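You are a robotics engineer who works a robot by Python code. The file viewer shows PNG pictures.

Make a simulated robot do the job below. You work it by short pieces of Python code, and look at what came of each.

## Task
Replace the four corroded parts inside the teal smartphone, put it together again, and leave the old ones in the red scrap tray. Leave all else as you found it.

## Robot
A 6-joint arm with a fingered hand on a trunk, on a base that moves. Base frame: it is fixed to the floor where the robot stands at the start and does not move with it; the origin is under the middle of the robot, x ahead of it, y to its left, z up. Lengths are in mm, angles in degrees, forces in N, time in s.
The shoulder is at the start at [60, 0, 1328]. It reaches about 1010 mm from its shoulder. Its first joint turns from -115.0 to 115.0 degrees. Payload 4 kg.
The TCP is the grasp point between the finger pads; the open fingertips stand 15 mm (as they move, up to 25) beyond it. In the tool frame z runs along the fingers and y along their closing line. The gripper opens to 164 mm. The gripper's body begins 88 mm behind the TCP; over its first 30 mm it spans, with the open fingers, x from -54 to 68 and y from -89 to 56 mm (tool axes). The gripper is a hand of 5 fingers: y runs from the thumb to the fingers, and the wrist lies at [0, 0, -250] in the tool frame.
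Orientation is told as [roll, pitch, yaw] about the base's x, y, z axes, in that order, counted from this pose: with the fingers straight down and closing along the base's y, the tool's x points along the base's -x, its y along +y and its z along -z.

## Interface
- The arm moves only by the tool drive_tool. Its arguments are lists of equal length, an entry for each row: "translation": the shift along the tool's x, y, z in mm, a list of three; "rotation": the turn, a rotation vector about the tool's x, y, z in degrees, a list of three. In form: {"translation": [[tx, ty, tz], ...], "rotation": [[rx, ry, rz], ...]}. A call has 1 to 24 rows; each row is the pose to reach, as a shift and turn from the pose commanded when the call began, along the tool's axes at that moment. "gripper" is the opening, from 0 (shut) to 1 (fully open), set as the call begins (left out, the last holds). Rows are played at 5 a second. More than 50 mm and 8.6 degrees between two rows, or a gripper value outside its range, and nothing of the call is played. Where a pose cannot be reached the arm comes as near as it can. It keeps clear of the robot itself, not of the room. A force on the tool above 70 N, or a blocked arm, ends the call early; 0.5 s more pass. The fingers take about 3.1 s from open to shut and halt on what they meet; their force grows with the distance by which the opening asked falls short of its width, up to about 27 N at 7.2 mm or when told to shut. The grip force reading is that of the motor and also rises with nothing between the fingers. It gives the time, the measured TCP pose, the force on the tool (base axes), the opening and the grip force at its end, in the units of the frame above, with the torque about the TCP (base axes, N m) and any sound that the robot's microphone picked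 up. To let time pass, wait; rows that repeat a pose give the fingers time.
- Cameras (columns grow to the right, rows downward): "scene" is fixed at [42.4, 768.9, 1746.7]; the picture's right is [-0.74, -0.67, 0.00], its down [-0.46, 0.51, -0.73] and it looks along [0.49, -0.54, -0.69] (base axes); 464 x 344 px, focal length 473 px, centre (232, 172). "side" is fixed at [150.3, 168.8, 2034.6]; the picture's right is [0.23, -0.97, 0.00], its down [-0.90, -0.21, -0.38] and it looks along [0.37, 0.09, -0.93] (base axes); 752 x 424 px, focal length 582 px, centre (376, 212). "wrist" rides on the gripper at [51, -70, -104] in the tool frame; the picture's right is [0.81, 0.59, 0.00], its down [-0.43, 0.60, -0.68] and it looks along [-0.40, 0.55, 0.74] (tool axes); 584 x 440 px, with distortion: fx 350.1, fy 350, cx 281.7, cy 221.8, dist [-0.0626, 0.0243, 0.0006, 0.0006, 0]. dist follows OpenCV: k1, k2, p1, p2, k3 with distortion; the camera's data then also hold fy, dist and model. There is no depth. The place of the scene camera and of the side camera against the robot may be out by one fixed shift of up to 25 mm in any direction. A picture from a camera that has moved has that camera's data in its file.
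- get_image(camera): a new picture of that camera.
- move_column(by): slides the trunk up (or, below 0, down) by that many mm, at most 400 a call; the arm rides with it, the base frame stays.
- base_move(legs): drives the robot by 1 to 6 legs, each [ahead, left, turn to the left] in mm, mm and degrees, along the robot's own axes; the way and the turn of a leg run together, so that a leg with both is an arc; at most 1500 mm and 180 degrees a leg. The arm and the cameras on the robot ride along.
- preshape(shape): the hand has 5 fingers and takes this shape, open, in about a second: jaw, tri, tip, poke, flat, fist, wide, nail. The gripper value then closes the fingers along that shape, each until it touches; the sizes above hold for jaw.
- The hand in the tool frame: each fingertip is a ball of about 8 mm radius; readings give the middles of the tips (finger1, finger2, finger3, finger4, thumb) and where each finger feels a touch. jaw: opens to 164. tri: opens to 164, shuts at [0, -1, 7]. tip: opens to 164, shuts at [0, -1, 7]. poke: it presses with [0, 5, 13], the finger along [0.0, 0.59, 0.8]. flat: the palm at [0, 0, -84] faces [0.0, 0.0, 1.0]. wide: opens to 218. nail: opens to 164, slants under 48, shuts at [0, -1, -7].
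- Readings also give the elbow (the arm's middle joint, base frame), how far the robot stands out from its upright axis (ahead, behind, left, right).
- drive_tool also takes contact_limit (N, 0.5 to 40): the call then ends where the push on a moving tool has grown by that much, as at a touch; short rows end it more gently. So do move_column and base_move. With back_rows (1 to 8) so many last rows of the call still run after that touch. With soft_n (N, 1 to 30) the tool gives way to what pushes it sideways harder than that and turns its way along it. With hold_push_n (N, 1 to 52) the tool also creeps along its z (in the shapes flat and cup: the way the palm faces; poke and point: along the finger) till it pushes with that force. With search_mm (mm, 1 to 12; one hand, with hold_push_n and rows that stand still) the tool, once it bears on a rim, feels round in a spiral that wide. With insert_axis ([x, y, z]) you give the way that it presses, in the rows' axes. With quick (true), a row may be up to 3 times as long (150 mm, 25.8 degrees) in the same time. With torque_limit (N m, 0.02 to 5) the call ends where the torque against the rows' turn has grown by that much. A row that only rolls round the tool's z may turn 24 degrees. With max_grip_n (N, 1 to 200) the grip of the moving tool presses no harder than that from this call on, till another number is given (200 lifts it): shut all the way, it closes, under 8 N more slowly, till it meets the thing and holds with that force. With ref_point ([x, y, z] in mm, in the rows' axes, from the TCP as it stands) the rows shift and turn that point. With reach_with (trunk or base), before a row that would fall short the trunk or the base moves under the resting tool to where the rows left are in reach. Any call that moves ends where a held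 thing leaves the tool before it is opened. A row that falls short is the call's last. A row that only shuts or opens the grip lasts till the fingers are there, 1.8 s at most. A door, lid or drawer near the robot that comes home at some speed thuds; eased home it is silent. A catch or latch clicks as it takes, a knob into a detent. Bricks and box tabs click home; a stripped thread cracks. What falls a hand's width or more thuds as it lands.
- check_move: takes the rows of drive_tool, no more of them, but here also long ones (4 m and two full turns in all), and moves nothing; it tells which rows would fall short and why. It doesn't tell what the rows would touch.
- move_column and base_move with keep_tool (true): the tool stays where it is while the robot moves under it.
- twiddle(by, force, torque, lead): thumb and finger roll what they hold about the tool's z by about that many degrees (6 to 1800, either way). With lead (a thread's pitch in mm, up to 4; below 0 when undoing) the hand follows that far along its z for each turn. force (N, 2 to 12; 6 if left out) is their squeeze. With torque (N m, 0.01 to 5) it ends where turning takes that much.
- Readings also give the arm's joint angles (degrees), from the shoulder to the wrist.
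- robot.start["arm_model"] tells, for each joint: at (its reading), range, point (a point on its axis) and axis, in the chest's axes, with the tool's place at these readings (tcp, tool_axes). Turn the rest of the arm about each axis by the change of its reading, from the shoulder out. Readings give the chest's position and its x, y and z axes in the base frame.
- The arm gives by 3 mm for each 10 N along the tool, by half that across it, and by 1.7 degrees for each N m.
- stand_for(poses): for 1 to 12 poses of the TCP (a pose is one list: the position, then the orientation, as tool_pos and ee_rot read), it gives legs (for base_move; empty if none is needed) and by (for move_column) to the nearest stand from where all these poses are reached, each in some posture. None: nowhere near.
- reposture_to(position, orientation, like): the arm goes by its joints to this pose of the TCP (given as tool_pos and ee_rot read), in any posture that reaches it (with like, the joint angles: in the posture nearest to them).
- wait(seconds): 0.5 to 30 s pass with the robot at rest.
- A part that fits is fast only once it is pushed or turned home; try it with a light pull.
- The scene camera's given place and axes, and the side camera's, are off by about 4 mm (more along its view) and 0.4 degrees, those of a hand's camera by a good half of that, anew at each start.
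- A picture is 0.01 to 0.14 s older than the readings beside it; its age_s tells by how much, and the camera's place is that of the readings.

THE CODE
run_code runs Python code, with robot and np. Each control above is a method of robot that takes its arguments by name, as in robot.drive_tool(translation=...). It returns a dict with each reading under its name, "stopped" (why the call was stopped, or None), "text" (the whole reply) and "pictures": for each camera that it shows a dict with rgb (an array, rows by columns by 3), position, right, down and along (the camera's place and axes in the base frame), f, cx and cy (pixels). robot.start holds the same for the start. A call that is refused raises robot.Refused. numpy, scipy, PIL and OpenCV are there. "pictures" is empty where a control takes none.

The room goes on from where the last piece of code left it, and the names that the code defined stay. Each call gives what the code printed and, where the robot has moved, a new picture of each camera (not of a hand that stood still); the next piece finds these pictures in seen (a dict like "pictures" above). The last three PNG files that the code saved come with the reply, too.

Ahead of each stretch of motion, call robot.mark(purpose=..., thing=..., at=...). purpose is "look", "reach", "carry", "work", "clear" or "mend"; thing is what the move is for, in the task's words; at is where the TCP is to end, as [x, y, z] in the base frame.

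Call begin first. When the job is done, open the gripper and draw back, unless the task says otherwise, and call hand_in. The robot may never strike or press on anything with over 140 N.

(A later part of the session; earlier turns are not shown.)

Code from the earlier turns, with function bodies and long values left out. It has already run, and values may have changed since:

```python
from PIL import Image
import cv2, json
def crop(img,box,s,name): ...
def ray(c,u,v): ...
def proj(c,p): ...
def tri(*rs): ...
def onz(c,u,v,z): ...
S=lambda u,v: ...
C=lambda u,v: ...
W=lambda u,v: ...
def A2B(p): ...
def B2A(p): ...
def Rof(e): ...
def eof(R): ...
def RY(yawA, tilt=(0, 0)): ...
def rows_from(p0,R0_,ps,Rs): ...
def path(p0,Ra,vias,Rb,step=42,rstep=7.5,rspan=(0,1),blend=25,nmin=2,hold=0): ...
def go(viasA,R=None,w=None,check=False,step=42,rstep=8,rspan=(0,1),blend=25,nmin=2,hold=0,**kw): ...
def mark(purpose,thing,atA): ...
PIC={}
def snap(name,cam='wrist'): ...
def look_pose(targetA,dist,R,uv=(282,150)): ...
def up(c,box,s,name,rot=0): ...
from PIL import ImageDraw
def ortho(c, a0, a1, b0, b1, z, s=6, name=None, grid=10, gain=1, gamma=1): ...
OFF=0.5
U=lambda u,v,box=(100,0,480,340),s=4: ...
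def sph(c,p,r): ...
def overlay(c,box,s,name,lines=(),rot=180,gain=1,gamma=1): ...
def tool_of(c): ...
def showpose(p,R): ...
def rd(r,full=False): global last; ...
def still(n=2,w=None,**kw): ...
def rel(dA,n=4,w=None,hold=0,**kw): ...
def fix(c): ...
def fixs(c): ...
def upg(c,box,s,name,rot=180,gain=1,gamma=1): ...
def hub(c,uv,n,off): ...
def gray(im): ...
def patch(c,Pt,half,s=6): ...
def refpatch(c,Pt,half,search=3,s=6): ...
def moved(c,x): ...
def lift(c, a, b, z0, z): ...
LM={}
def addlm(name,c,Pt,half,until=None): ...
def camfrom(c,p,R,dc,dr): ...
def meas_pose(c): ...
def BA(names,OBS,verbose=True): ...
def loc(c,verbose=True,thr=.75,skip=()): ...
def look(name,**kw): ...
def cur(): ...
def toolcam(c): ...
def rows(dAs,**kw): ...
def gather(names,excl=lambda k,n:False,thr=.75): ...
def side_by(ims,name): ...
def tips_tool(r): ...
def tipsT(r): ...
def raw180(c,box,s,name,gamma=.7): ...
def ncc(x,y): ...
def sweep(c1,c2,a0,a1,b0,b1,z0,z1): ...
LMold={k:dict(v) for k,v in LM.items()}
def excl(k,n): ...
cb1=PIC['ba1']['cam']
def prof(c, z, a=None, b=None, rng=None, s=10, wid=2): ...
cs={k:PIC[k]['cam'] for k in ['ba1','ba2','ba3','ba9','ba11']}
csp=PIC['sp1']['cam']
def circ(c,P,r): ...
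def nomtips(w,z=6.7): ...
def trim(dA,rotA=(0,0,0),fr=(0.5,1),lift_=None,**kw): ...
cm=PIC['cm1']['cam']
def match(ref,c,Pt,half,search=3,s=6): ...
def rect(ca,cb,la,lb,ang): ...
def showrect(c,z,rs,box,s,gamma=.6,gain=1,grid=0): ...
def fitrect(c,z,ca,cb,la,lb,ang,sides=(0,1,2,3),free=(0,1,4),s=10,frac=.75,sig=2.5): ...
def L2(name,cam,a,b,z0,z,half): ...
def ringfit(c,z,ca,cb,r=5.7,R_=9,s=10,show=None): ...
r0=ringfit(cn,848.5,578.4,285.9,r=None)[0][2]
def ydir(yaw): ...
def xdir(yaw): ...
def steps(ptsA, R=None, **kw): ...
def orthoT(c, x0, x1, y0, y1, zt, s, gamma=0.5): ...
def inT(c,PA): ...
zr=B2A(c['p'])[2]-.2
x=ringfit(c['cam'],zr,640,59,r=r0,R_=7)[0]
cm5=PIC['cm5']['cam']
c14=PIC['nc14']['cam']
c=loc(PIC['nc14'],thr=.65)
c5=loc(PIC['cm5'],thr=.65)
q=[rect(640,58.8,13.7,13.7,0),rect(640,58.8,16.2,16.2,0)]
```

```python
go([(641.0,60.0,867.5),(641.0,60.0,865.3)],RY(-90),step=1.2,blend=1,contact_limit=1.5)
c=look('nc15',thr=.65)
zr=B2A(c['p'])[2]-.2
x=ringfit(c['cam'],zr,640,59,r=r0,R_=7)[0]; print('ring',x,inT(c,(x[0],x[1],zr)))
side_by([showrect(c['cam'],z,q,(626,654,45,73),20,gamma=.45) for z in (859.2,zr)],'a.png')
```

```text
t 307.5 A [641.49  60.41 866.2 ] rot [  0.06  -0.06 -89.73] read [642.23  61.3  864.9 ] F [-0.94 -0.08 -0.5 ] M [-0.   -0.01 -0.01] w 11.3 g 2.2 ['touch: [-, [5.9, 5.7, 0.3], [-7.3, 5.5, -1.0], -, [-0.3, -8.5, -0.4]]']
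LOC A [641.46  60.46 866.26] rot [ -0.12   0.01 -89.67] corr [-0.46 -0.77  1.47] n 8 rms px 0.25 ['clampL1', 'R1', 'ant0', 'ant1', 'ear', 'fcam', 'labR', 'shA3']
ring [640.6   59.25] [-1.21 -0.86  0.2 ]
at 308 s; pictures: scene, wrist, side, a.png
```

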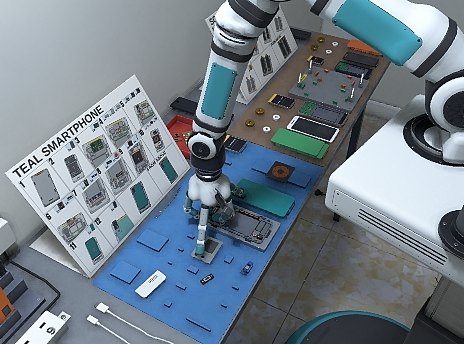

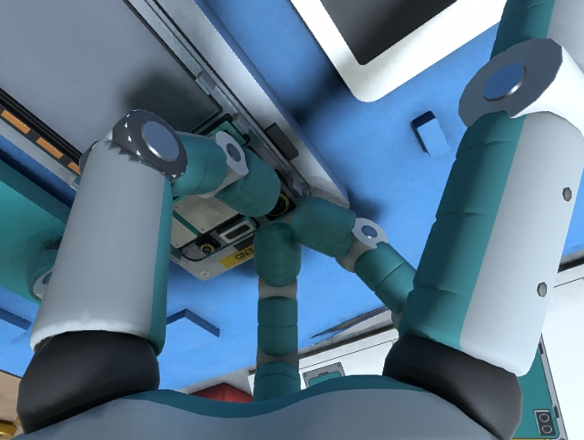

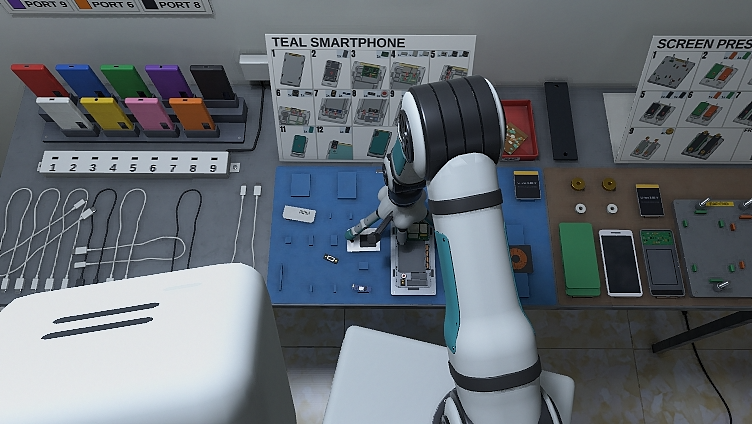

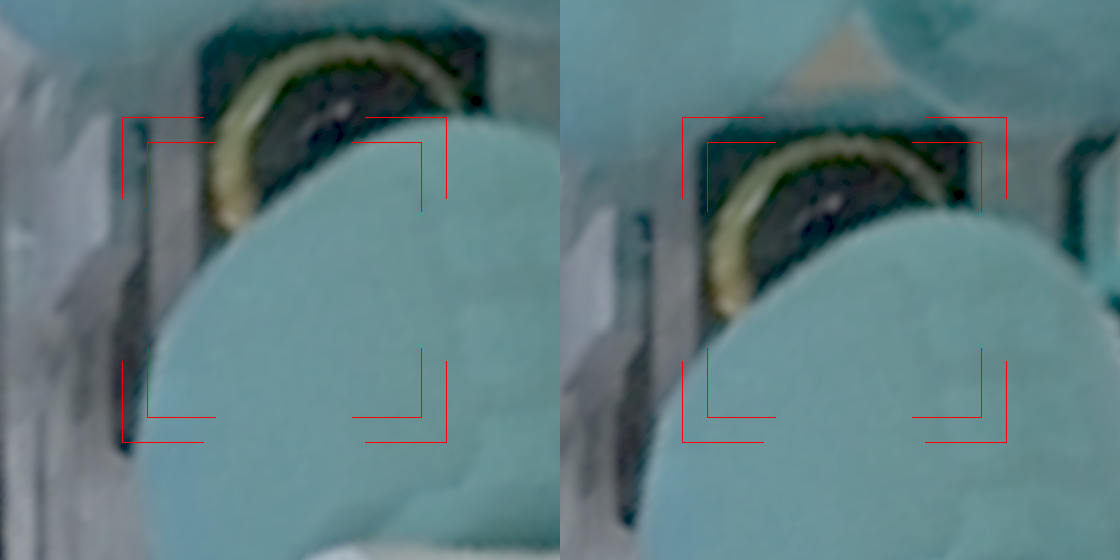

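```python
rows([(-.6,-.35,-.5),(-.6,-.35,-1.2),(-.6,-.35,-1.9),(-.6,-.35,-2.6),(-.6,-.35,-3.3)],contact_limit=1.2)
c=look('nc16',thr=.65); print(last['fingertips'])
zr=B2A(c['p'])[2]-.2
x=ringfit(c['cam'],zr,640,59,r=r0,R_=7)[0]; print('ring',x,inT(c,(x[0],x[1],zr)), 'if seated',ringfit(c['cam'],863.2,640,59,r=r0,R_=7)[0])
side_by([showrect(c['cam'],z,q,(626,654,45,73),20,gamma=.45) for z in (859.2,863.1)],'a.png')
```

```text
t 309.2 A [641.03  59.88 863.89] rot [  0.02  -0.09 -89.74] read [641.62  59.59 863.5 ] F [0.09 0.8  0.6 ] M [-0.03  0.01 -0.02] w 11.4 g 2.4 ['touch: [-, [5.9, 5.8, -0.2], [-7.8, 5.8, -0.8], [-105.9, -35.5, 3.1], [-1.0, -8.3, -0.3]]', "stopped in row 5: the force on the tool changed by as much as was asked; the commanded pose now lies on the row's line, as far along as the tool got"]
LOC A [641.01  59.91 863.93] rot [ -0.07  -0.08 -89.72] corr [-0.77 -0.38  0.08] n 7 rms px 0.20 ['clampL1', 'ant0', 'ant1', 'ear', 'fcam', 'labR', 'shA3']
[[109.2, -34.4, -7.4], [7.6, 11.1, -6.8], [-9.3, 11.2, -8.6], [-105.9, -35.1, -4.9], [-0.6, -12.5, -8.6]]
ring [640.12  58.63] [-1.27 -0.9   0.2 ] if seated [640.47  58.39]
at 309 s; pictures: scene, wrist, side, a.png
```

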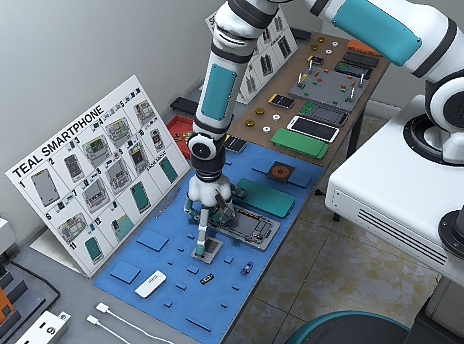

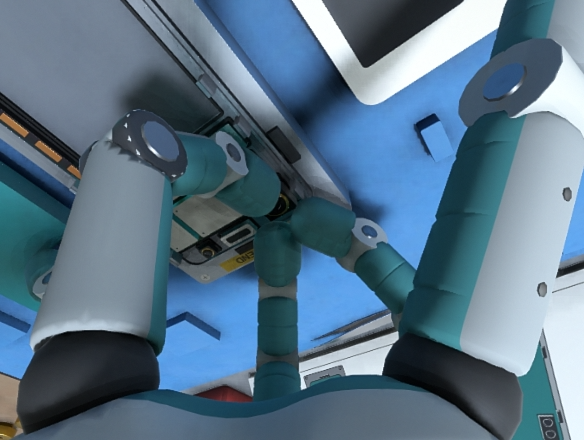

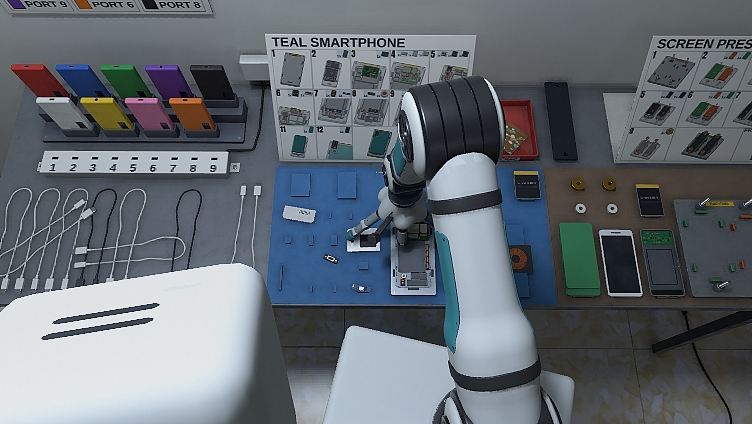

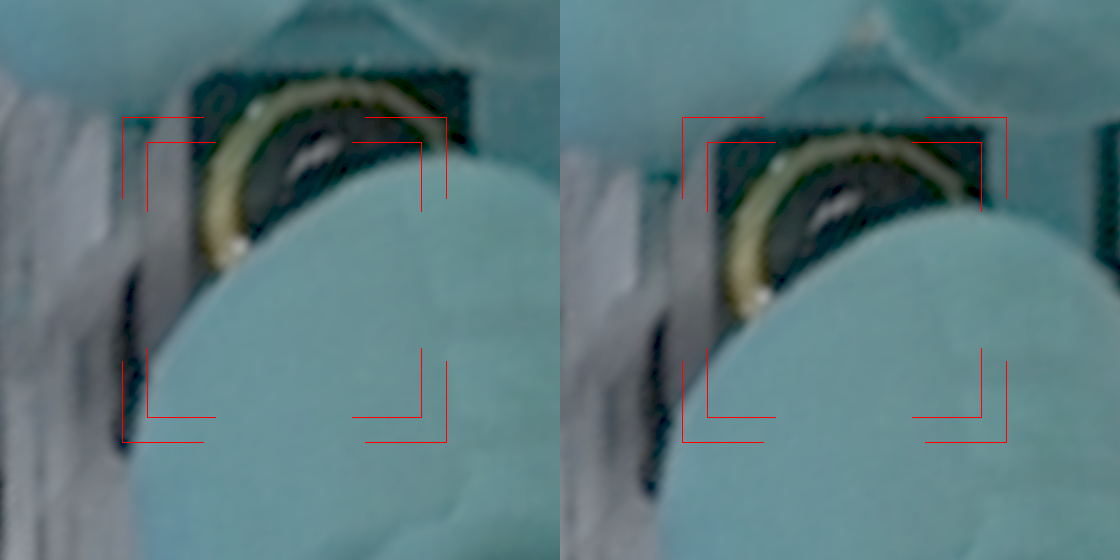

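```python
mark('clear','new camera',(641,60,868))
rows([(0,0,0),(0,0,.2),(0,0,.5),(0,0,2),(0,0,4)],w=17)
c=look('nc17',thr=.65); print(last['fingertips'])
print('if seated',ringfit(c['cam'],863.2,640,59,r=r0,R_=7)[0])
side_by([showrect(c['cam'],z,q,(626,654,45,73),20,gamma=.45) for z in (859.2,863.1)],'a.png')
```

```text
t 310.9 A [640.5   59.85 867.45] rot [  0.09  -0.06 -89.74] read [640.91  60.07 867.7 ] F [ 0.08 -0.53  0.  ] M [-0.03 -0.04  0.  ] w 16.6 g 0.0 []
LOC A [640.55  59.83 867.35] rot [ -0.05   0.   -89.7 ] corr [-0.79 -0.39 -0.34] n 8 rms px 0.28 ['clampL1', 'R1', 'shA2', 'ant1', 'ear', 'fcam', 'labR', 'shA3']
[[112.3, -36.7, -10.0], [10.2, 13.8, -6.2], [-10.1, 13.7, -7.9], [-111.5, -35.8, -9.1], [0.4, -15.8, -7.0]]
if seated [640.85  58.07]
at 311 s; pictures: scene, wrist, side, a.png
```

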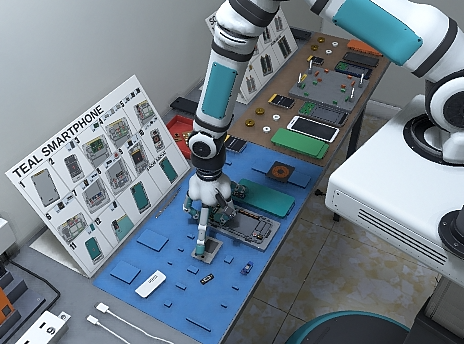

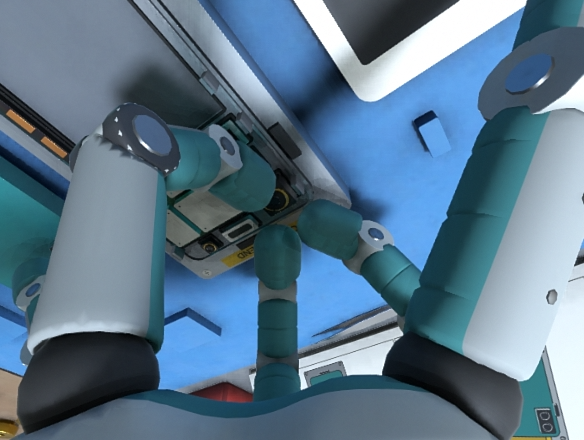

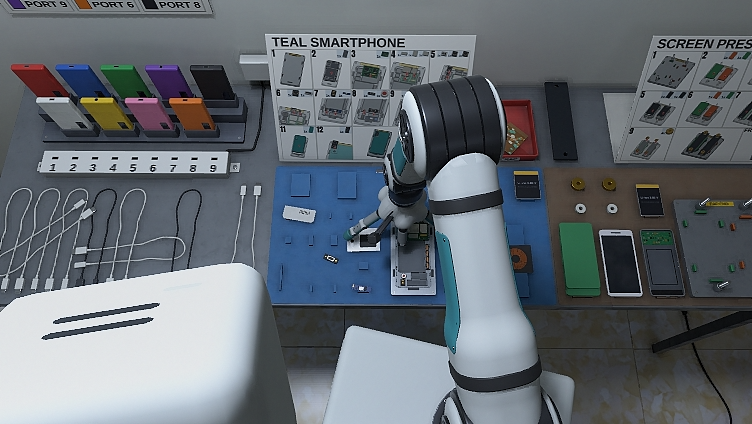

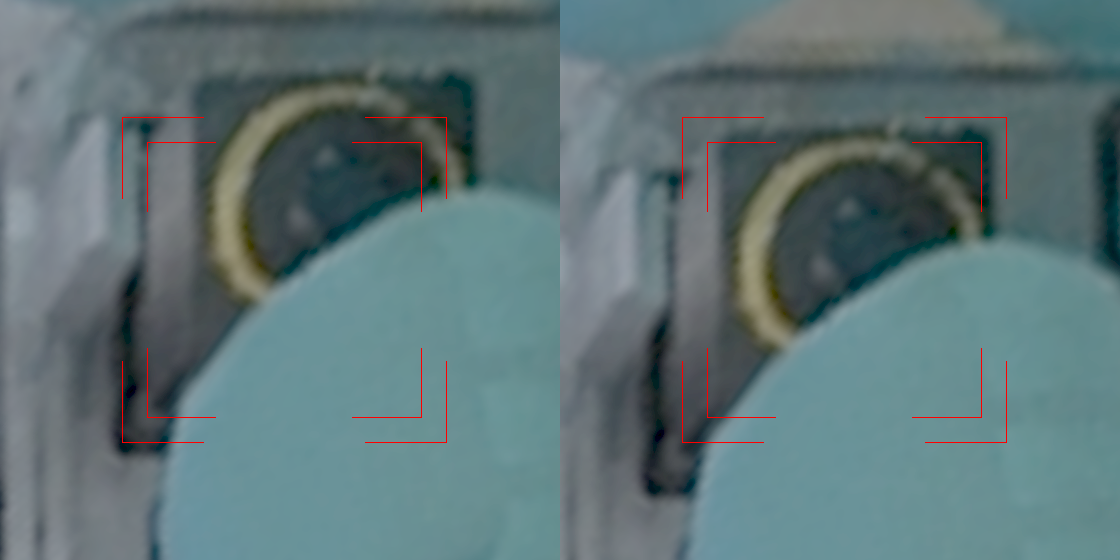

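```python
mark('work','new camera',(652.2,58.8,864.5))
go([(646,59.3,868.5),(652.2,58.8,868.2),(652.2,58.8,867)],RY(-90),step=4,blend=2)
r=rel((0,0,-5.5),n=6,contact_limit=9)
print(last['fingertips'])
```

```text
t 312.1 A [652.13  58.47 866.55] rot [  0.15  -0.02 -89.77] read [652.47  58.98 866.7 ] F [-0.54  0.33  0.5 ] M [-0.   -0.02 -0.01] w 16.6 g 0.0 []
t 313.5 A [652.34  58.85 862.97] rot [  0.12   0.01 -89.77] read [653.17  58.92 862.8 ] F [-0.3  -1.27  3.7 ] M [-0.01  0.06 -0.04] w 17.1 g 0.0 ['touch: [-, -, -, -, [-0.4, -15.6, -0.8]]', 'heard: snap']
[[113.5, -36.8, -10.8], [10.2, 13.8, -6.2], [-10.1, 13.7, -7.9], [-111.9, -35.9, -12.0], [-0.6, -15.6, -8.1]]
at 313 s; pictures: scene, wrist, side
```

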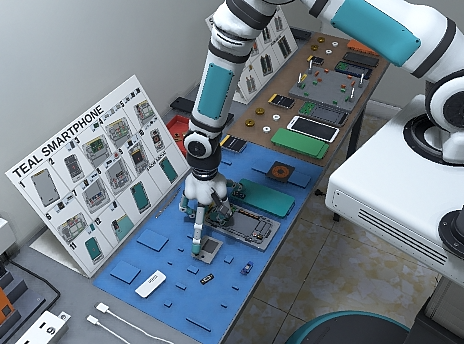

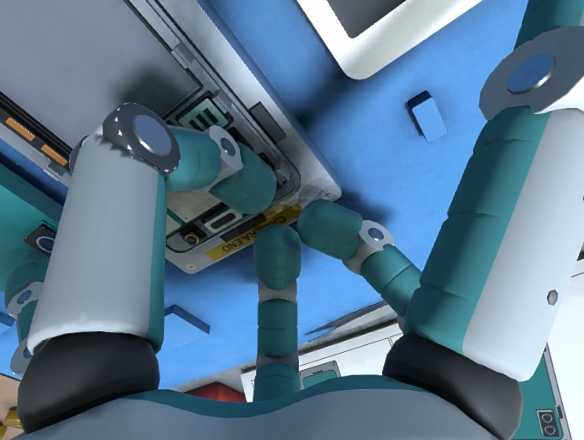

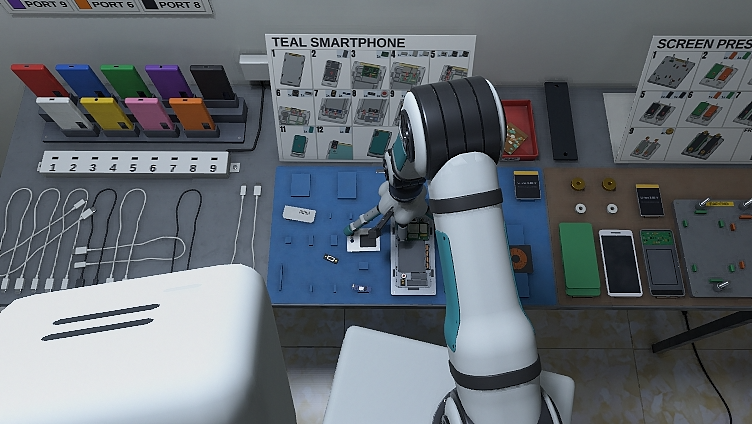

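```python
mark('clear','new camera',(640,70,888))
go([(652,59,875),(640,70,890)],RY(-90),w=34,step=10,blend=8)
c=look('nc18',thr=.65); print('seated ring',ringfit(c['cam'],863.2,640,59,r=r0,R_=7)[0])
I1=showrect(c['cam'],863.05,q,(626,654,45,73),20,gamma=.45)
mark('reach','new charging board',(501,143,853))
go([(560,115,892),(505,143,882)],RY(-100),step=30,rspan=(0,.8))
c=look('nb1',thr=.7); print(last['joint angles'])
side_by([I1,ortho(c['cam'],480,520,115,170,851,14,'',5,gamma=.6)],'a.png')
```

```text
t 314.7 A [641.08  69.42 888.51] rot [ -0.26   0.22 -90.11] read [643.01  69.85 887.4 ] F [ 0.44 -0.31  0.6 ] M [-0.02  0.   -0.02] w 34.0 g 0.0 []
LOC A [641.11  69.42 888.47] rot [ -0.27   0.23 -90.1 ] corr [-0.81 -0.59 -0.1 ] n 14 rms px 0.27 ['scFL', 'labL', 'txt', 'clampL1', 'R1', 'scFL0', 'shA2', 'shC', 'ant2', 'ear', 'fcam', 'labR', 'scFR', 'shA3']
seated ring [640.19  58.59]
t 316.5 A [503.88 145.08 883.91] rot [  -0.03   -0.37 -100.45] read [503.69 143.37 881.5 ] F [ 0.01 -0.82 -0.2 ] M [-0.01 -0.03  0.  ] w 34.0 g 0.0 []
LOC A [504.01 144.78 883.73] rot [  -0.04   -0.38 -100.42] corr [0.23 1.15 1.45] n 9 rms px 0.78 ['scNL', 'sim', 'scNL9', 'motor', 'jack', 'ant0', 'ant1', 'ant2', 'spkpad']
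[-43.5, 47.7, 0.0, 128.5, -3.0, 4.0, 43.5]
at 317 s; pictures: scene, wrist, side, a.png
```

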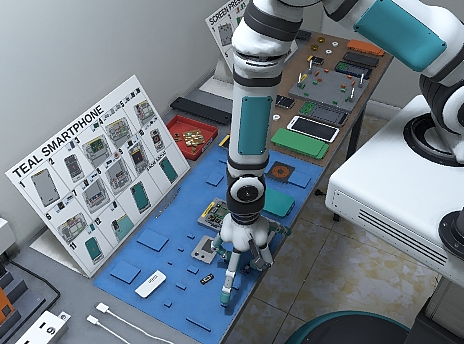

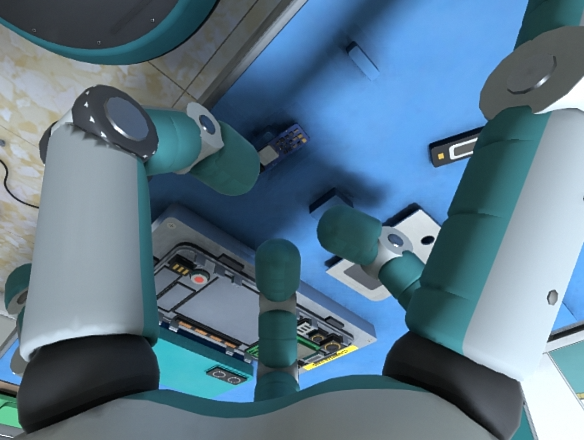

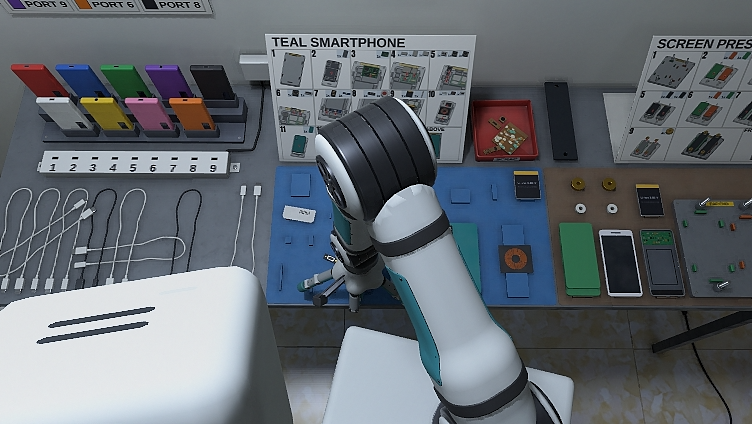

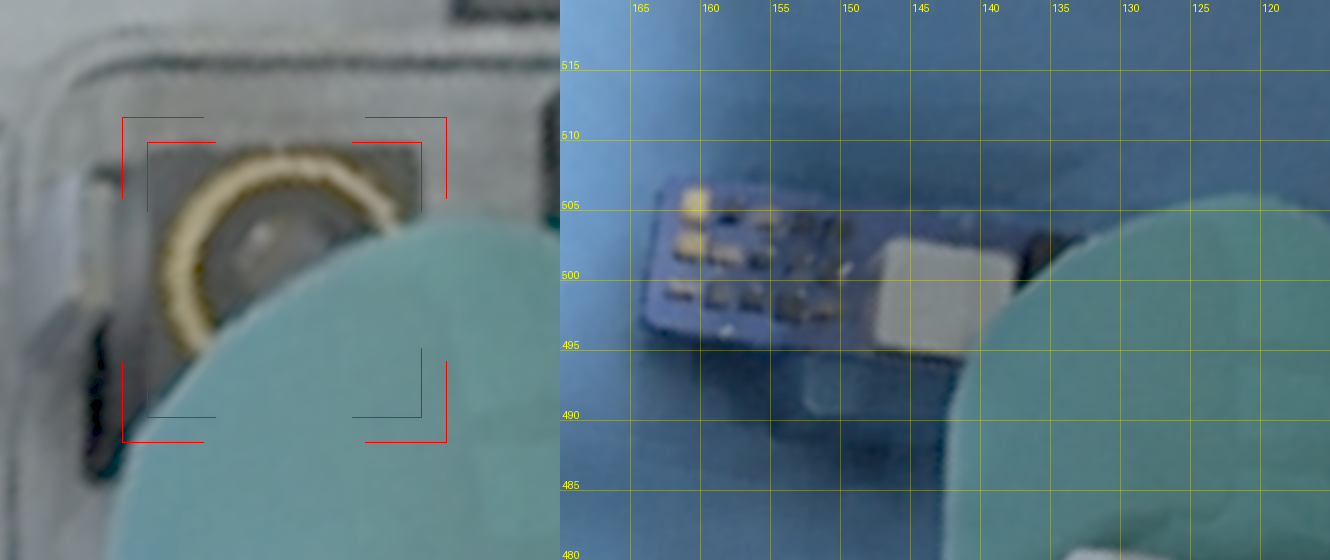

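```python
for n in ['pA','pL0','pL1','spkpad','pB']: LMold[n]=LM.pop(n)
c=loc(PIC['nb1'],thr=.7); cb=c['cam']
xo=fitrect(csp,862.4,506.85,27.0,7.6,9.2,0,free=(0,1,2,3)); print('old port',xo)
xo2=fitrect(cs['ba9'],862.4,506.85,27.0,7.6,9.2,0,free=(0,1,2,3)); print('old port',xo2)
for k in ['sp1','ba9','ba1']: print(k,'far',prof(cs[k],860.3,b=38,rng=(512.9,517),wid=6),'near',prof(cs[k],860.3,b=40,rng=(501,504.8),wid=5),'L',prof(cs[k],860.3,a=508.5,rng=(45.7,50),wid=4),'R',prof(cs[k],860.3,a=508.5,rng=(5,10),wid=3))
xp=fitrect(cb,852.9,498.2,143.6,7.6,9.2,-8,sides=(0,1,3),free=(0,1,2,4)); print('new port',xp)
side_by([showrect(cb,852.9,[rect(*xp)],(485,515,130,170),20,gamma=.55,grid=5),showrect(cb,850.8,[],(485,515,130,170),20,gamma=.55,grid=5)],'a.png')
```

```text
LOC A [504.73 143.06 882.43] rot [   0.01   -0.4  -100.37] corr [ 0.95 -0.57  0.15] n 7 rms px 0.21 ['scNL', 'sim', 'scNL9', 'motor', 'jack', 'ant1', 'ant2']
old port [506.97  27.12   7.4    8.99   0.  ]
old port [507.07  26.82   7.6    8.8    0.  ]
sp1 far [(515.75, -55), (515.15, 86), (513.95, -113)] near [(503.25, 234), (501.65, -426)] L [(48.45, 272), (46.85, -145)] R [(7.65, 107), (6.35, -105)]
ba9 far [(516.35, -228), (515.65, 276), (514.75, -346), (514.25, 296)] near [(503.75, -474), (503.25, 535), (502.35, -618)] L [(47.55, 512), (46.25, -162)] R [(9.55, 24)]
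ba1 far [(516.15, -128), (515.55, 216), (514.45, -122)] near [(503.05, 201), (502.25, -258), (501.65, -92)] L [(48.75, 352), (47.05, -219)] R [(7.75, 122), (6.55, -163)]
new port [498.38 143.31   7.18   9.2   -7.91]
at 317 s; pictures: a.png
```

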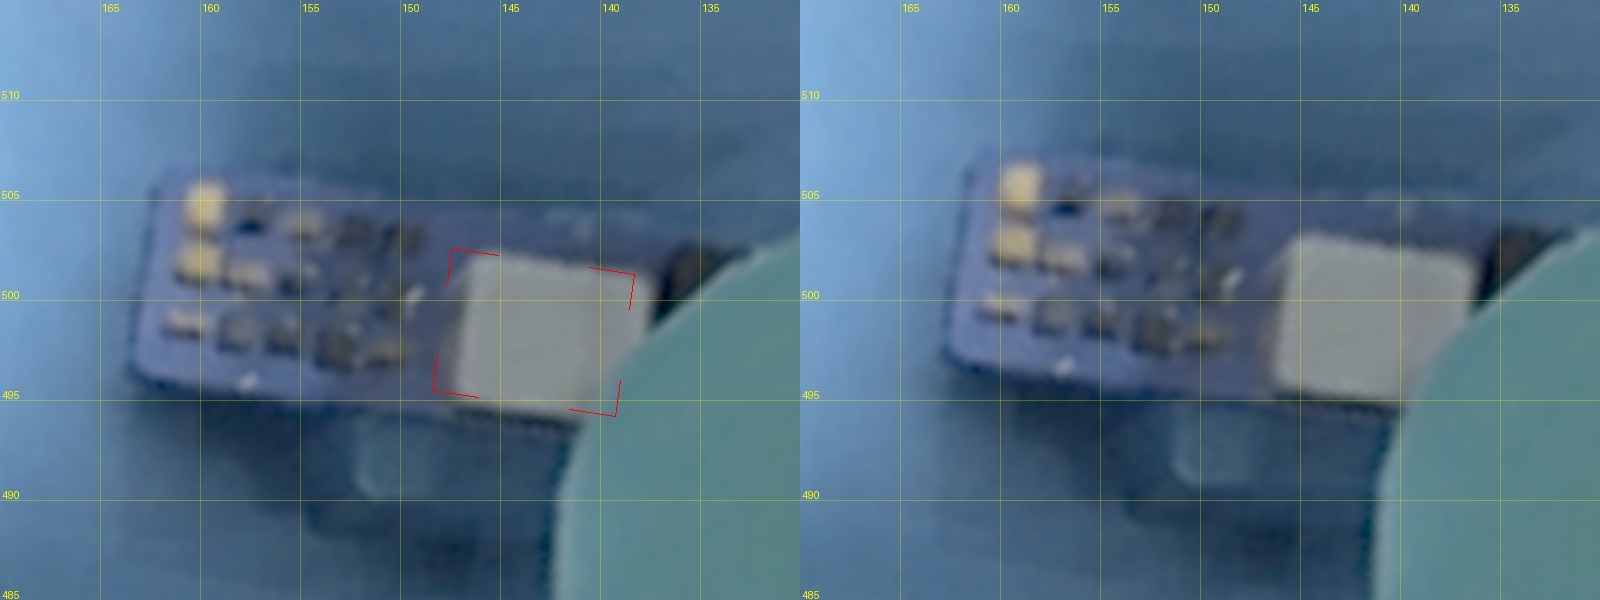

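```python
addlm('nbS',cb,lift(cb,501.8,156,850.8,851.2),4.5)
mark('reach','new charging board',(503.4,151.25,850.5))
go([(503.4,151.25,866),(503.4,151.25,854)],RY(-97.5),w=15,step=6,blend=6,rspan=(0,.6),max_grip_n=10)
c=look('nb2',thr=.7); print(last['fingertips'])
go([(503.4,151.25,852.8),(503.4,151.25,848.6)],RY(-97.5),step=.9,blend=1,contact_limit=1.2)
c=look('nb3',thr=.7); print(last['fingertips'])
side_by([showrect(c['cam'],850.8,[rect(500.15,142.1,10.7,39.1,-7.5)],(485,520,125,170),20,gamma=.5,grid=5)],'a.png')
```

```text
t 318.2 A [503.63 152.17 855.11] rot [  0.23   0.16 -97.32] read [502.02 152.4  854.3 ] F [-0.05 -0.19 -0.4 ] M [-0.02  0.01  0.01] w 14.5 g 0.0 []
LOC A [503.63 152.16 855.11] rot [  0.23   0.16 -97.32] corr [ 1.01 -0.09  0.57] n 1 rms px 0.07 ['motor']
[[111.7, -36.0, -9.8], [9.1, 11.4, -7.1], [-9.6, 11.2, -6.7], [-113.4, -36.7, -11.0], [0.3, -15.0, -7.1]]
t 320.6 A [503.3  151.56 850.63] rot [  0.22   0.2  -97.33] read [502.37 151.7  849.8 ] F [-0.62  0.87 -0.3 ] M [-0.    0.03  0.01] w 15.4 g 0.0 ["stopped in row 9: the force on the tool changed by as much as was asked; the commanded pose now lies on the row's line, as far along as the tool got"]
LOC A [503.3  151.56 850.63] rot [  0.22   0.2  -97.33] corr [ 0.09 -0.06  0.18] n 1 rms px 0.02 ['motor']
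[[111.7, -36.0, -9.8], [9.1, 11.4, -7.1], [-9.6, 11.2, -6.7], [-113.4, -36.7, -11.0], [0.3, -16.0, -7.4]]
at 321 s; pictures: scene, wrist, side, a.png
```

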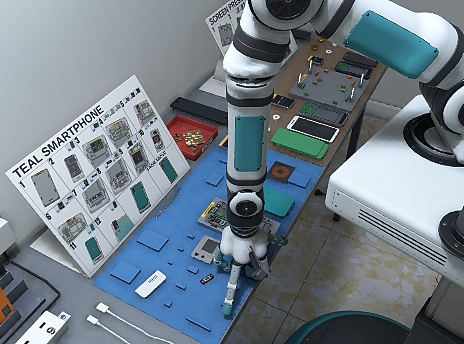

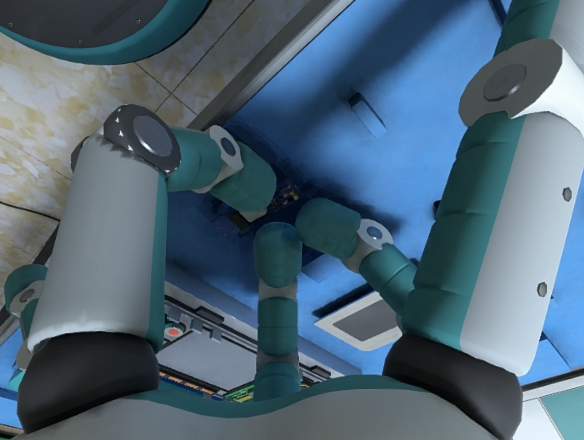

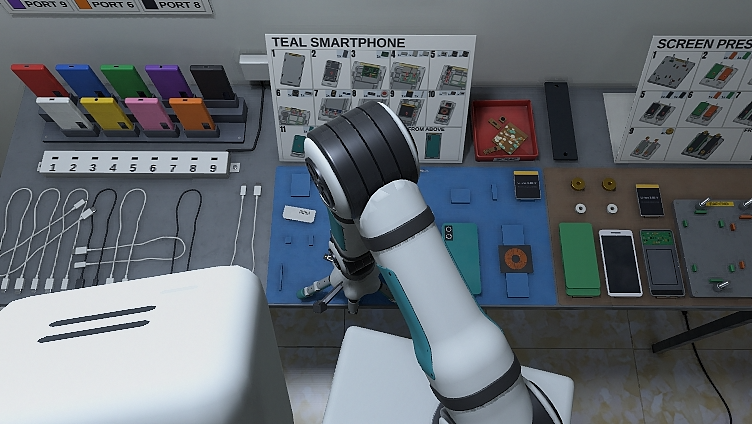

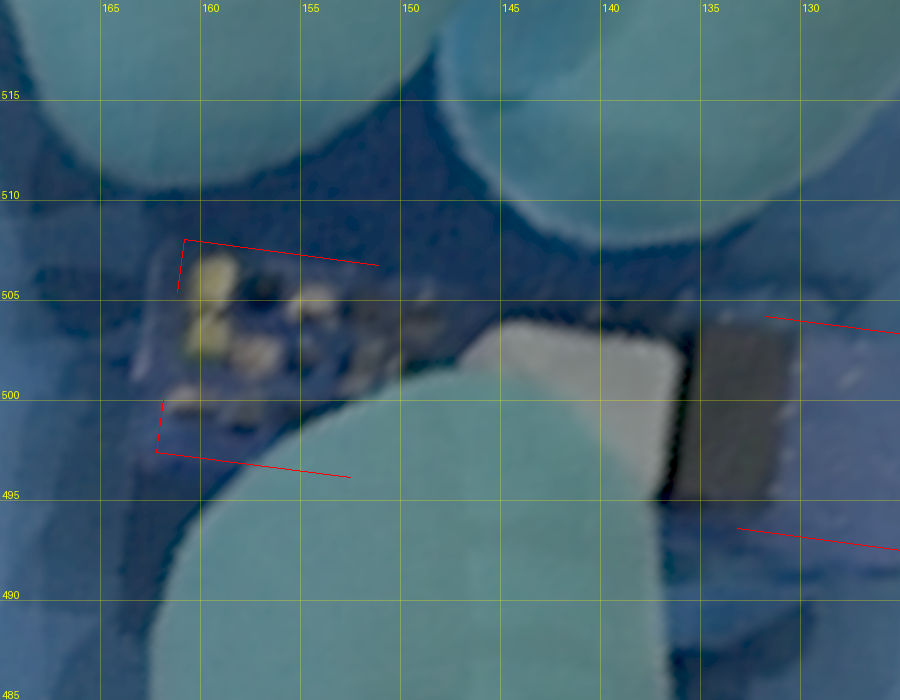

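```python
import inspect
print(cur())
print(list(LM.keys()))
```

```text
(array([454.94, 263.28, 850.63]), array([[-0.1 ,  0.99,  0.  ],
       [ 0.99,  0.1 ,  0.  ],
       [ 0.  ,  0.  , -1.  ]]))
['scFL', 'labL', 'txt', 'clampL1', 'R1', 'scNL', 'clampN1', 's5b', 'scFL0', 'sim', 'shB', 'shA', 'shA2', 'cam2', 'gold', 'shC', 'scNL9', 'clampNL1', 'clampNL2', 'motor', 'jack', 'shB2', 'scNR', 'ant0', 'ant1', 'ant2', 'ear', 'fcam', 'labR', 'scFR', 'shA3', 'nbS']
at 321 s; pictures: none, as the robot has not moved
```

```python
c=look('nb_pre')
print(showpose(*cur()))
raw180(c['cam'] if 'cam' in c else c,(0,0,584,440),2,'a.png')
print(last['text'])
```

```text
LOC A [503.3  151.55 850.63] rot [  0.22   0.2  -97.33] corr [ 0.09 -0.06  0.18] n 1 rms px 0.02 ['motor']
A [503.31 151.56 850.63] rot [  0.22   0.2  -97.33]
time: 320.6
tool_pos: [454.0, 263.2, 849.8]
ee_rot: [0.2, 0.2, -84.0]
force: [-0.8, 0.7, -0.3]
moment: [-0.01, 0.03, 0.01]
width: 15.4
grasp_force: 0.0
shape: nail
fingertips: [[111.7, -36.0, -9.8], [9.1, 11.4, -7.1], [-9.6, 11.2, -6.7], [-113.4, -36.7, -11.0], [0.3, -16.0, -7.4]]
joint angles: [-44.5, 53.5, 0.0, 125.4, 1.0, 0.6, 37.7]
elbow: [419.5, 228.4, 1502.2]
joints allow a turn about the tool's z of: [200.0, -280.0]
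trunk travel left (down, up): [-853.0, 137.0]
robot x, y, heading: [142.5, 12.3, 0.3]
stands out: [379.0, 336.0, 372.0, 308.0]
chest position: [142.4, 14.9, 1325.5]
chest axes: [[1.0, 0.0012, -0.001], [-0.0012, 1.0, -0.0022], [0.001, 0.0022, 1.0]]
stopped in row 9: the force on the tool changed by as much as was asked; the commanded pose now lies on the row's line, as far along as the tool got
at 321 s; pictures: a.png
```

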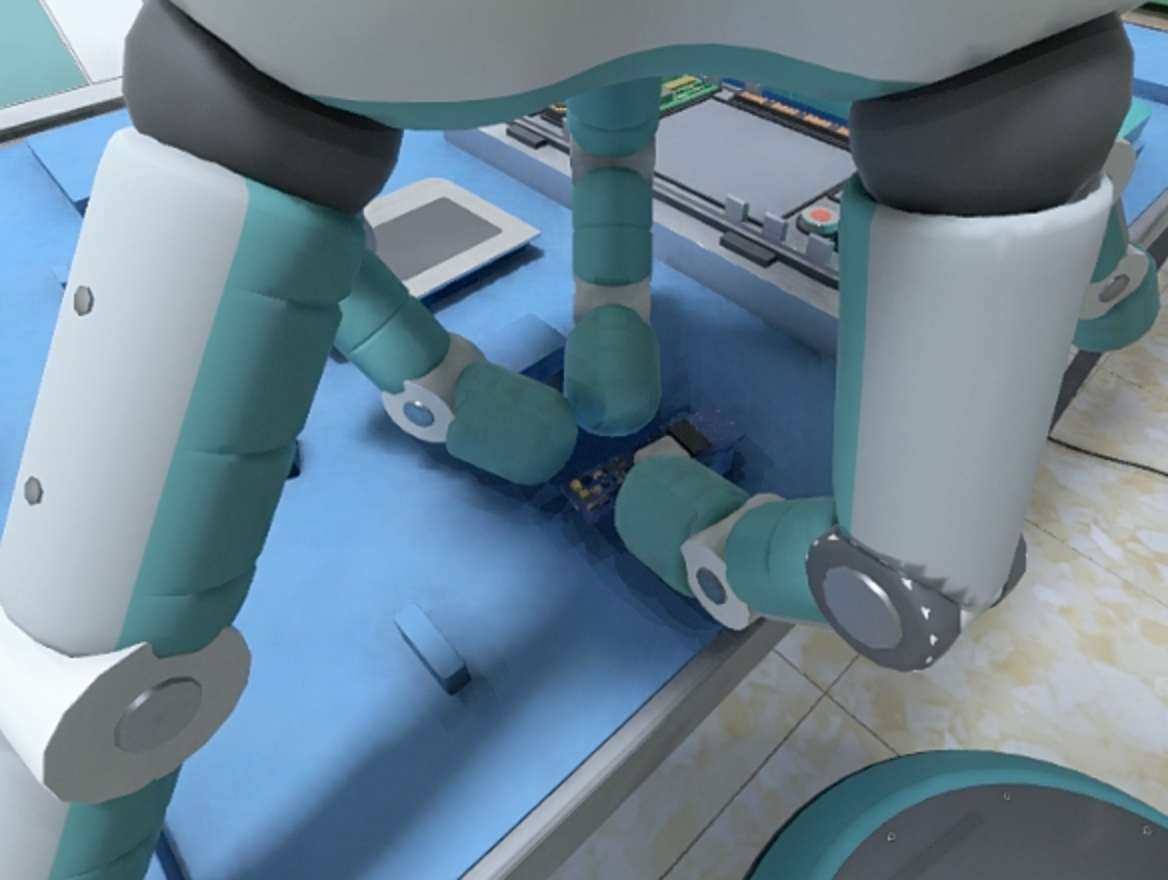

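```python
mark('reach','new charging board',[503.3,151.5,850.6])
r=still(2,w=1.5,max_grip_n=1.5)
print(r['fingertips'])
c=look('nb_g1')
raw180(c['cam'],(200,140,420,300),5,'a.png')
```

```text
t 321.6 A [503.5  151.13 850.75] rot [  0.21   0.19 -97.32] read [502.67 151.22 850.1 ] F [-0.17  0.14  0.5 ] M [ 0.02 -0.01 -0.01] w 7.3 g 1.3 ['mean force: [-0.1, 0.07, 0.94]', 'touch: [-, [4.8, 5.6, -3.4], [-5.4, 4.4, -2.1], -, [0.6, -7.5, -0.8]]']
[[107.0, -35.5, -5.5], [6.9, 9.0, -7.8], [-6.9, 10.2, -7.4], [-109.4, -35.1, -8.1], [-0.1, -10.7, -6.8]]
LOC A [503.5  151.13 850.75] rot [  0.21   0.19 -97.32] corr [0. 0. 0.] n 0 rms px -1.00 []
at 322 s; pictures: scene, wrist, side, a.png
```

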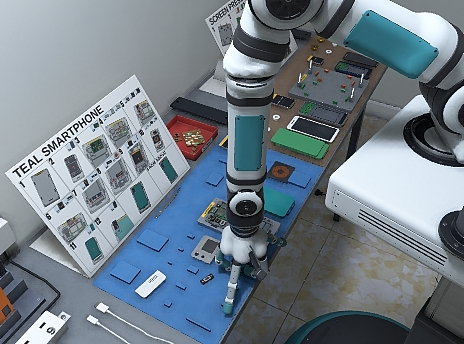

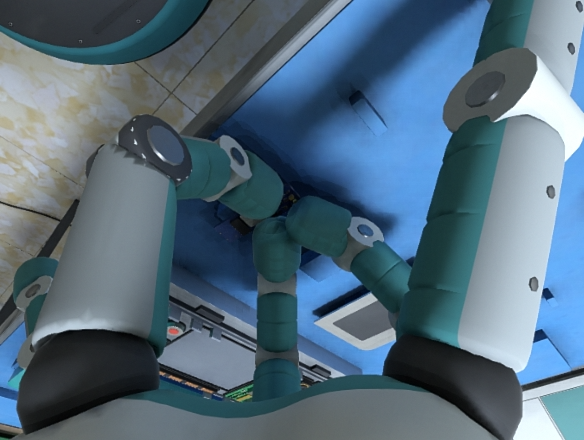

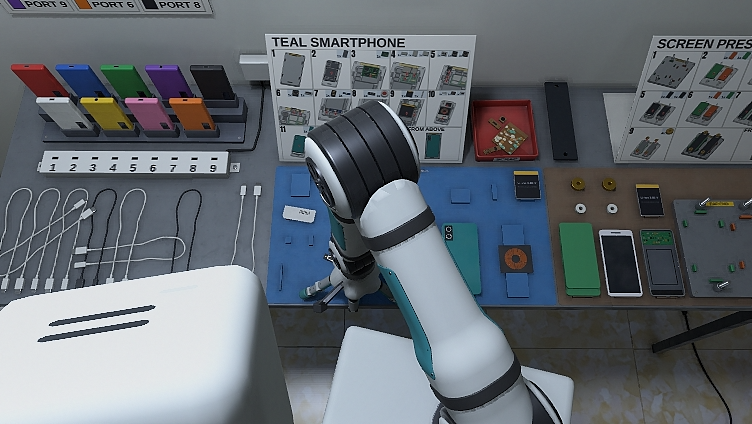

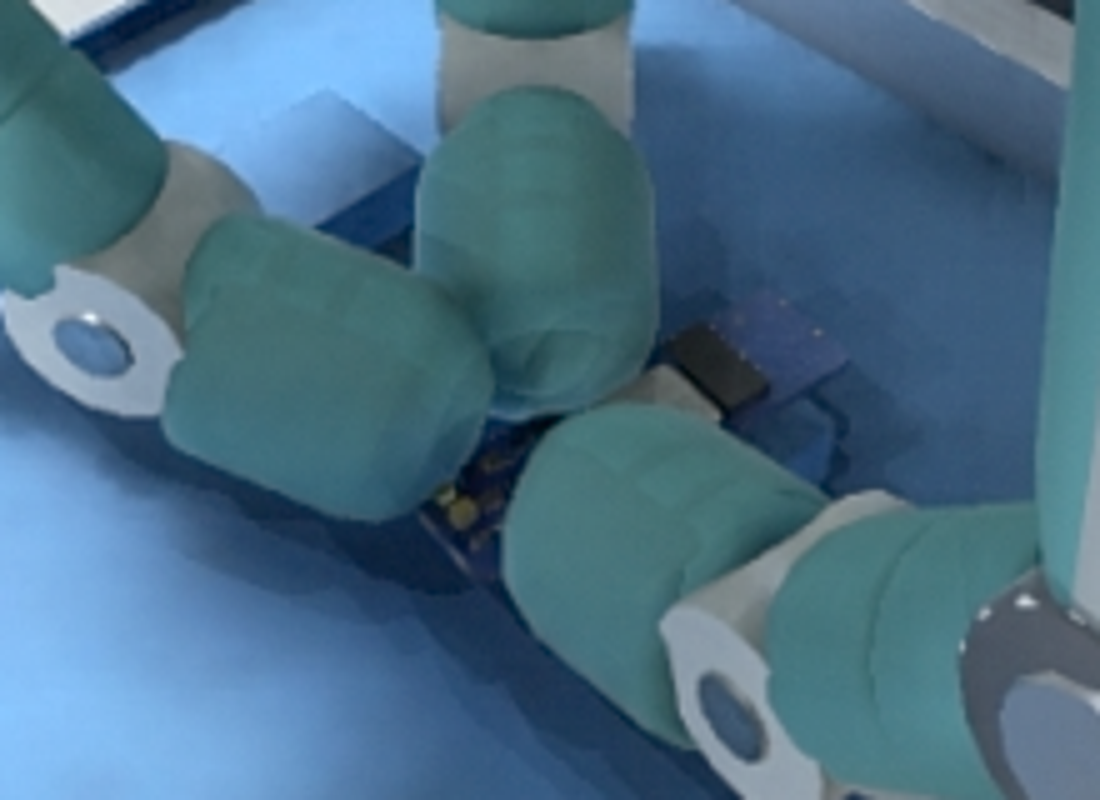

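```python
LM.pop('nbS',None)
mark('carry','new charging board',[503.5,151.1,872])
r=rows([[0,0,2],[0,0,6],[0,0,13],[0,0,21]],max_grip_n=2)
print(r['fingertips'])
c=look('nb_l1')
raw180(c['cam'],(200,140,420,300),5,'a.png')
```

```text
t 322.8 A [504.24 150.72 871.29] rot [  0.25   0.17 -97.33] read [504.52 150.37 870.9 ] F [-0.37  0.19  0.  ] M [-0.04 -0.    0.02] w 7.1 g 2.1 ['touch: [-, -, [-5.4, 6.2, -2.8], -, [-1.5, -6.8, -1.0]]']
[[105.9, -35.4, -4.9], [6.9, 9.0, -7.8], [-7.3, 9.4, -6.5], [-105.9, -35.2, -5.1], [-0.3, -11.3, -7.4]]
LOC A [504.23 150.72 871.29] rot [  0.25   0.17 -97.33] corr [ 0.1  -0.22  0.43] n 1 rms px 0.04 ['motor']
at 323 s; pictures: scene, wrist, side, a.png
```

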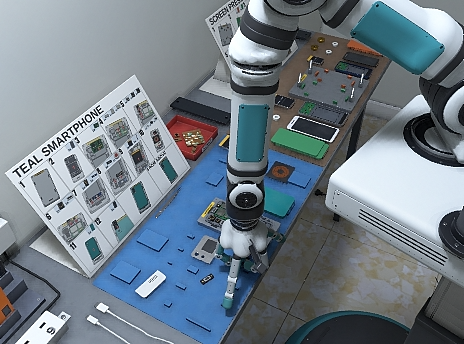

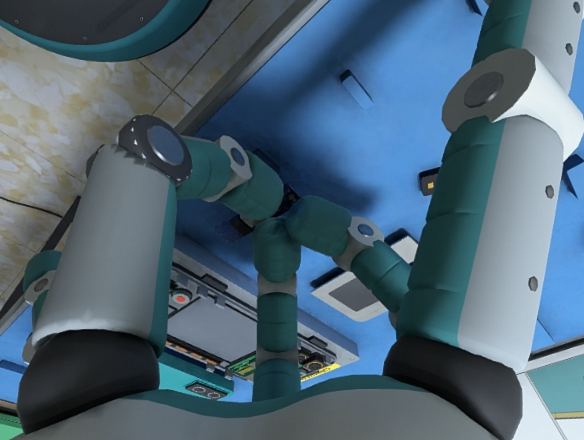

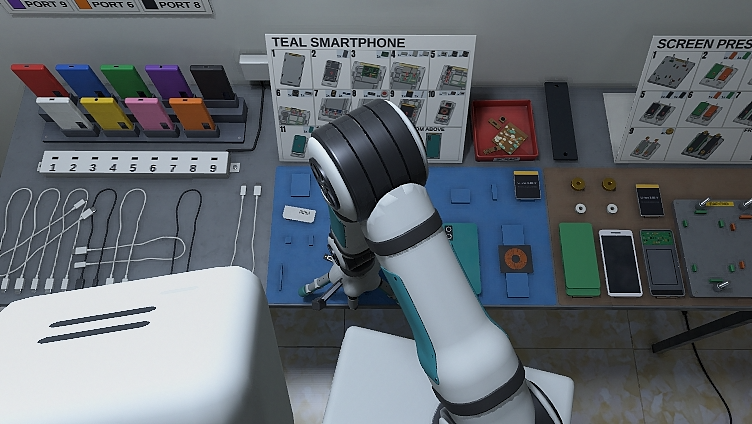

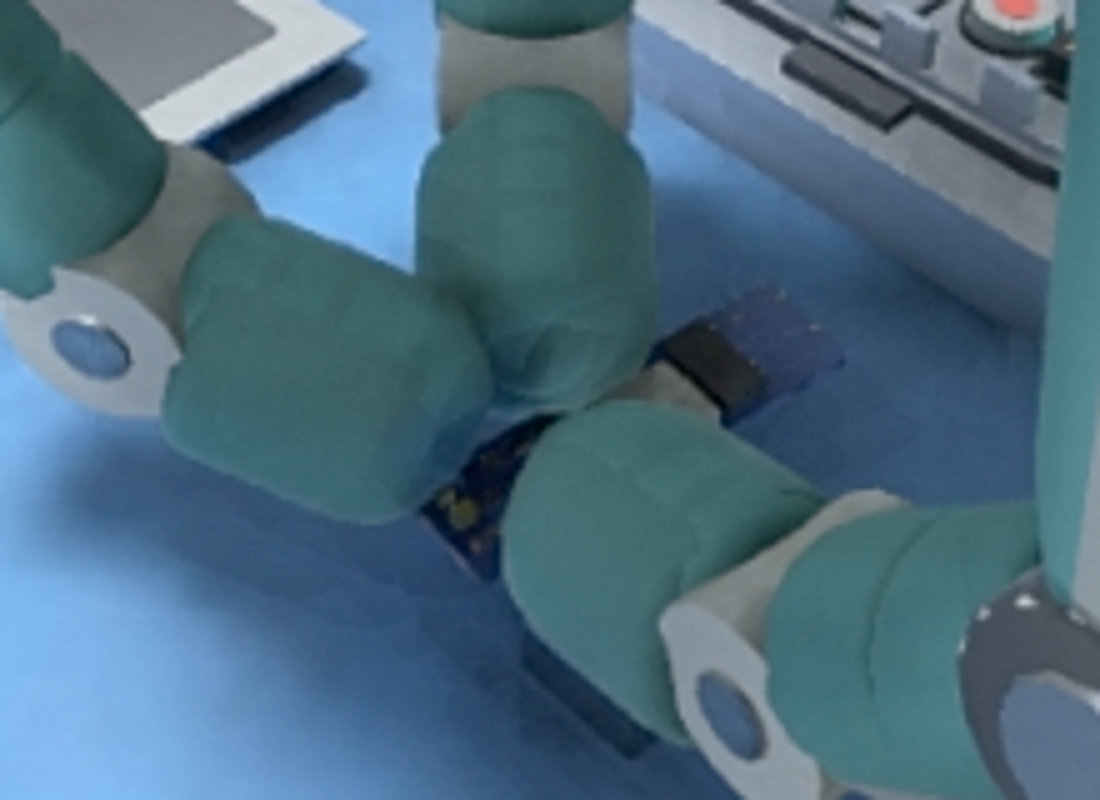

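```python
def gridT(c,x0,x1,y0,y1,zt,s,gamma=.45,g=5):
    I=Image.fromarray(orthoT(c,x0,x1,y0,y1,zt,s,gamma)); d=ImageDraw.Draw(I,'RGBA')
    for y in np.arange(np.ceil(y0/g)*g,y1,g): d.line([(0,(y1-y)*s),(I.width,(y1-y)*s)],fill=(255,255,0,60)); d.text((2,(y1-y)*s-11),'%g'%y,fill=(255,255,0,255))
    for x in np.arange(np.ceil(x0/g)*g,x1,g): d.line([((x1-x)*s,0),((x1-x)*s,I.height)],fill=(255,255,0,60)); d.text(((x1-x)*s+2,2),'%g'%x,fill=(255,255,0,255))
    return I
ims=[gridT(PIC[n],-36,16,-14,8,0.0,22) for n in ['nb_pre','nb_g1','nb_l1']]
W=ims[0].width;H=ims[0].height
O=Image.new('RGB',(W,3*H))
for i,I in enumerate(ims): O.paste(I,(0,i*H))
O.save('a.png')
```

```text
at 323 s; pictures: a.png
```

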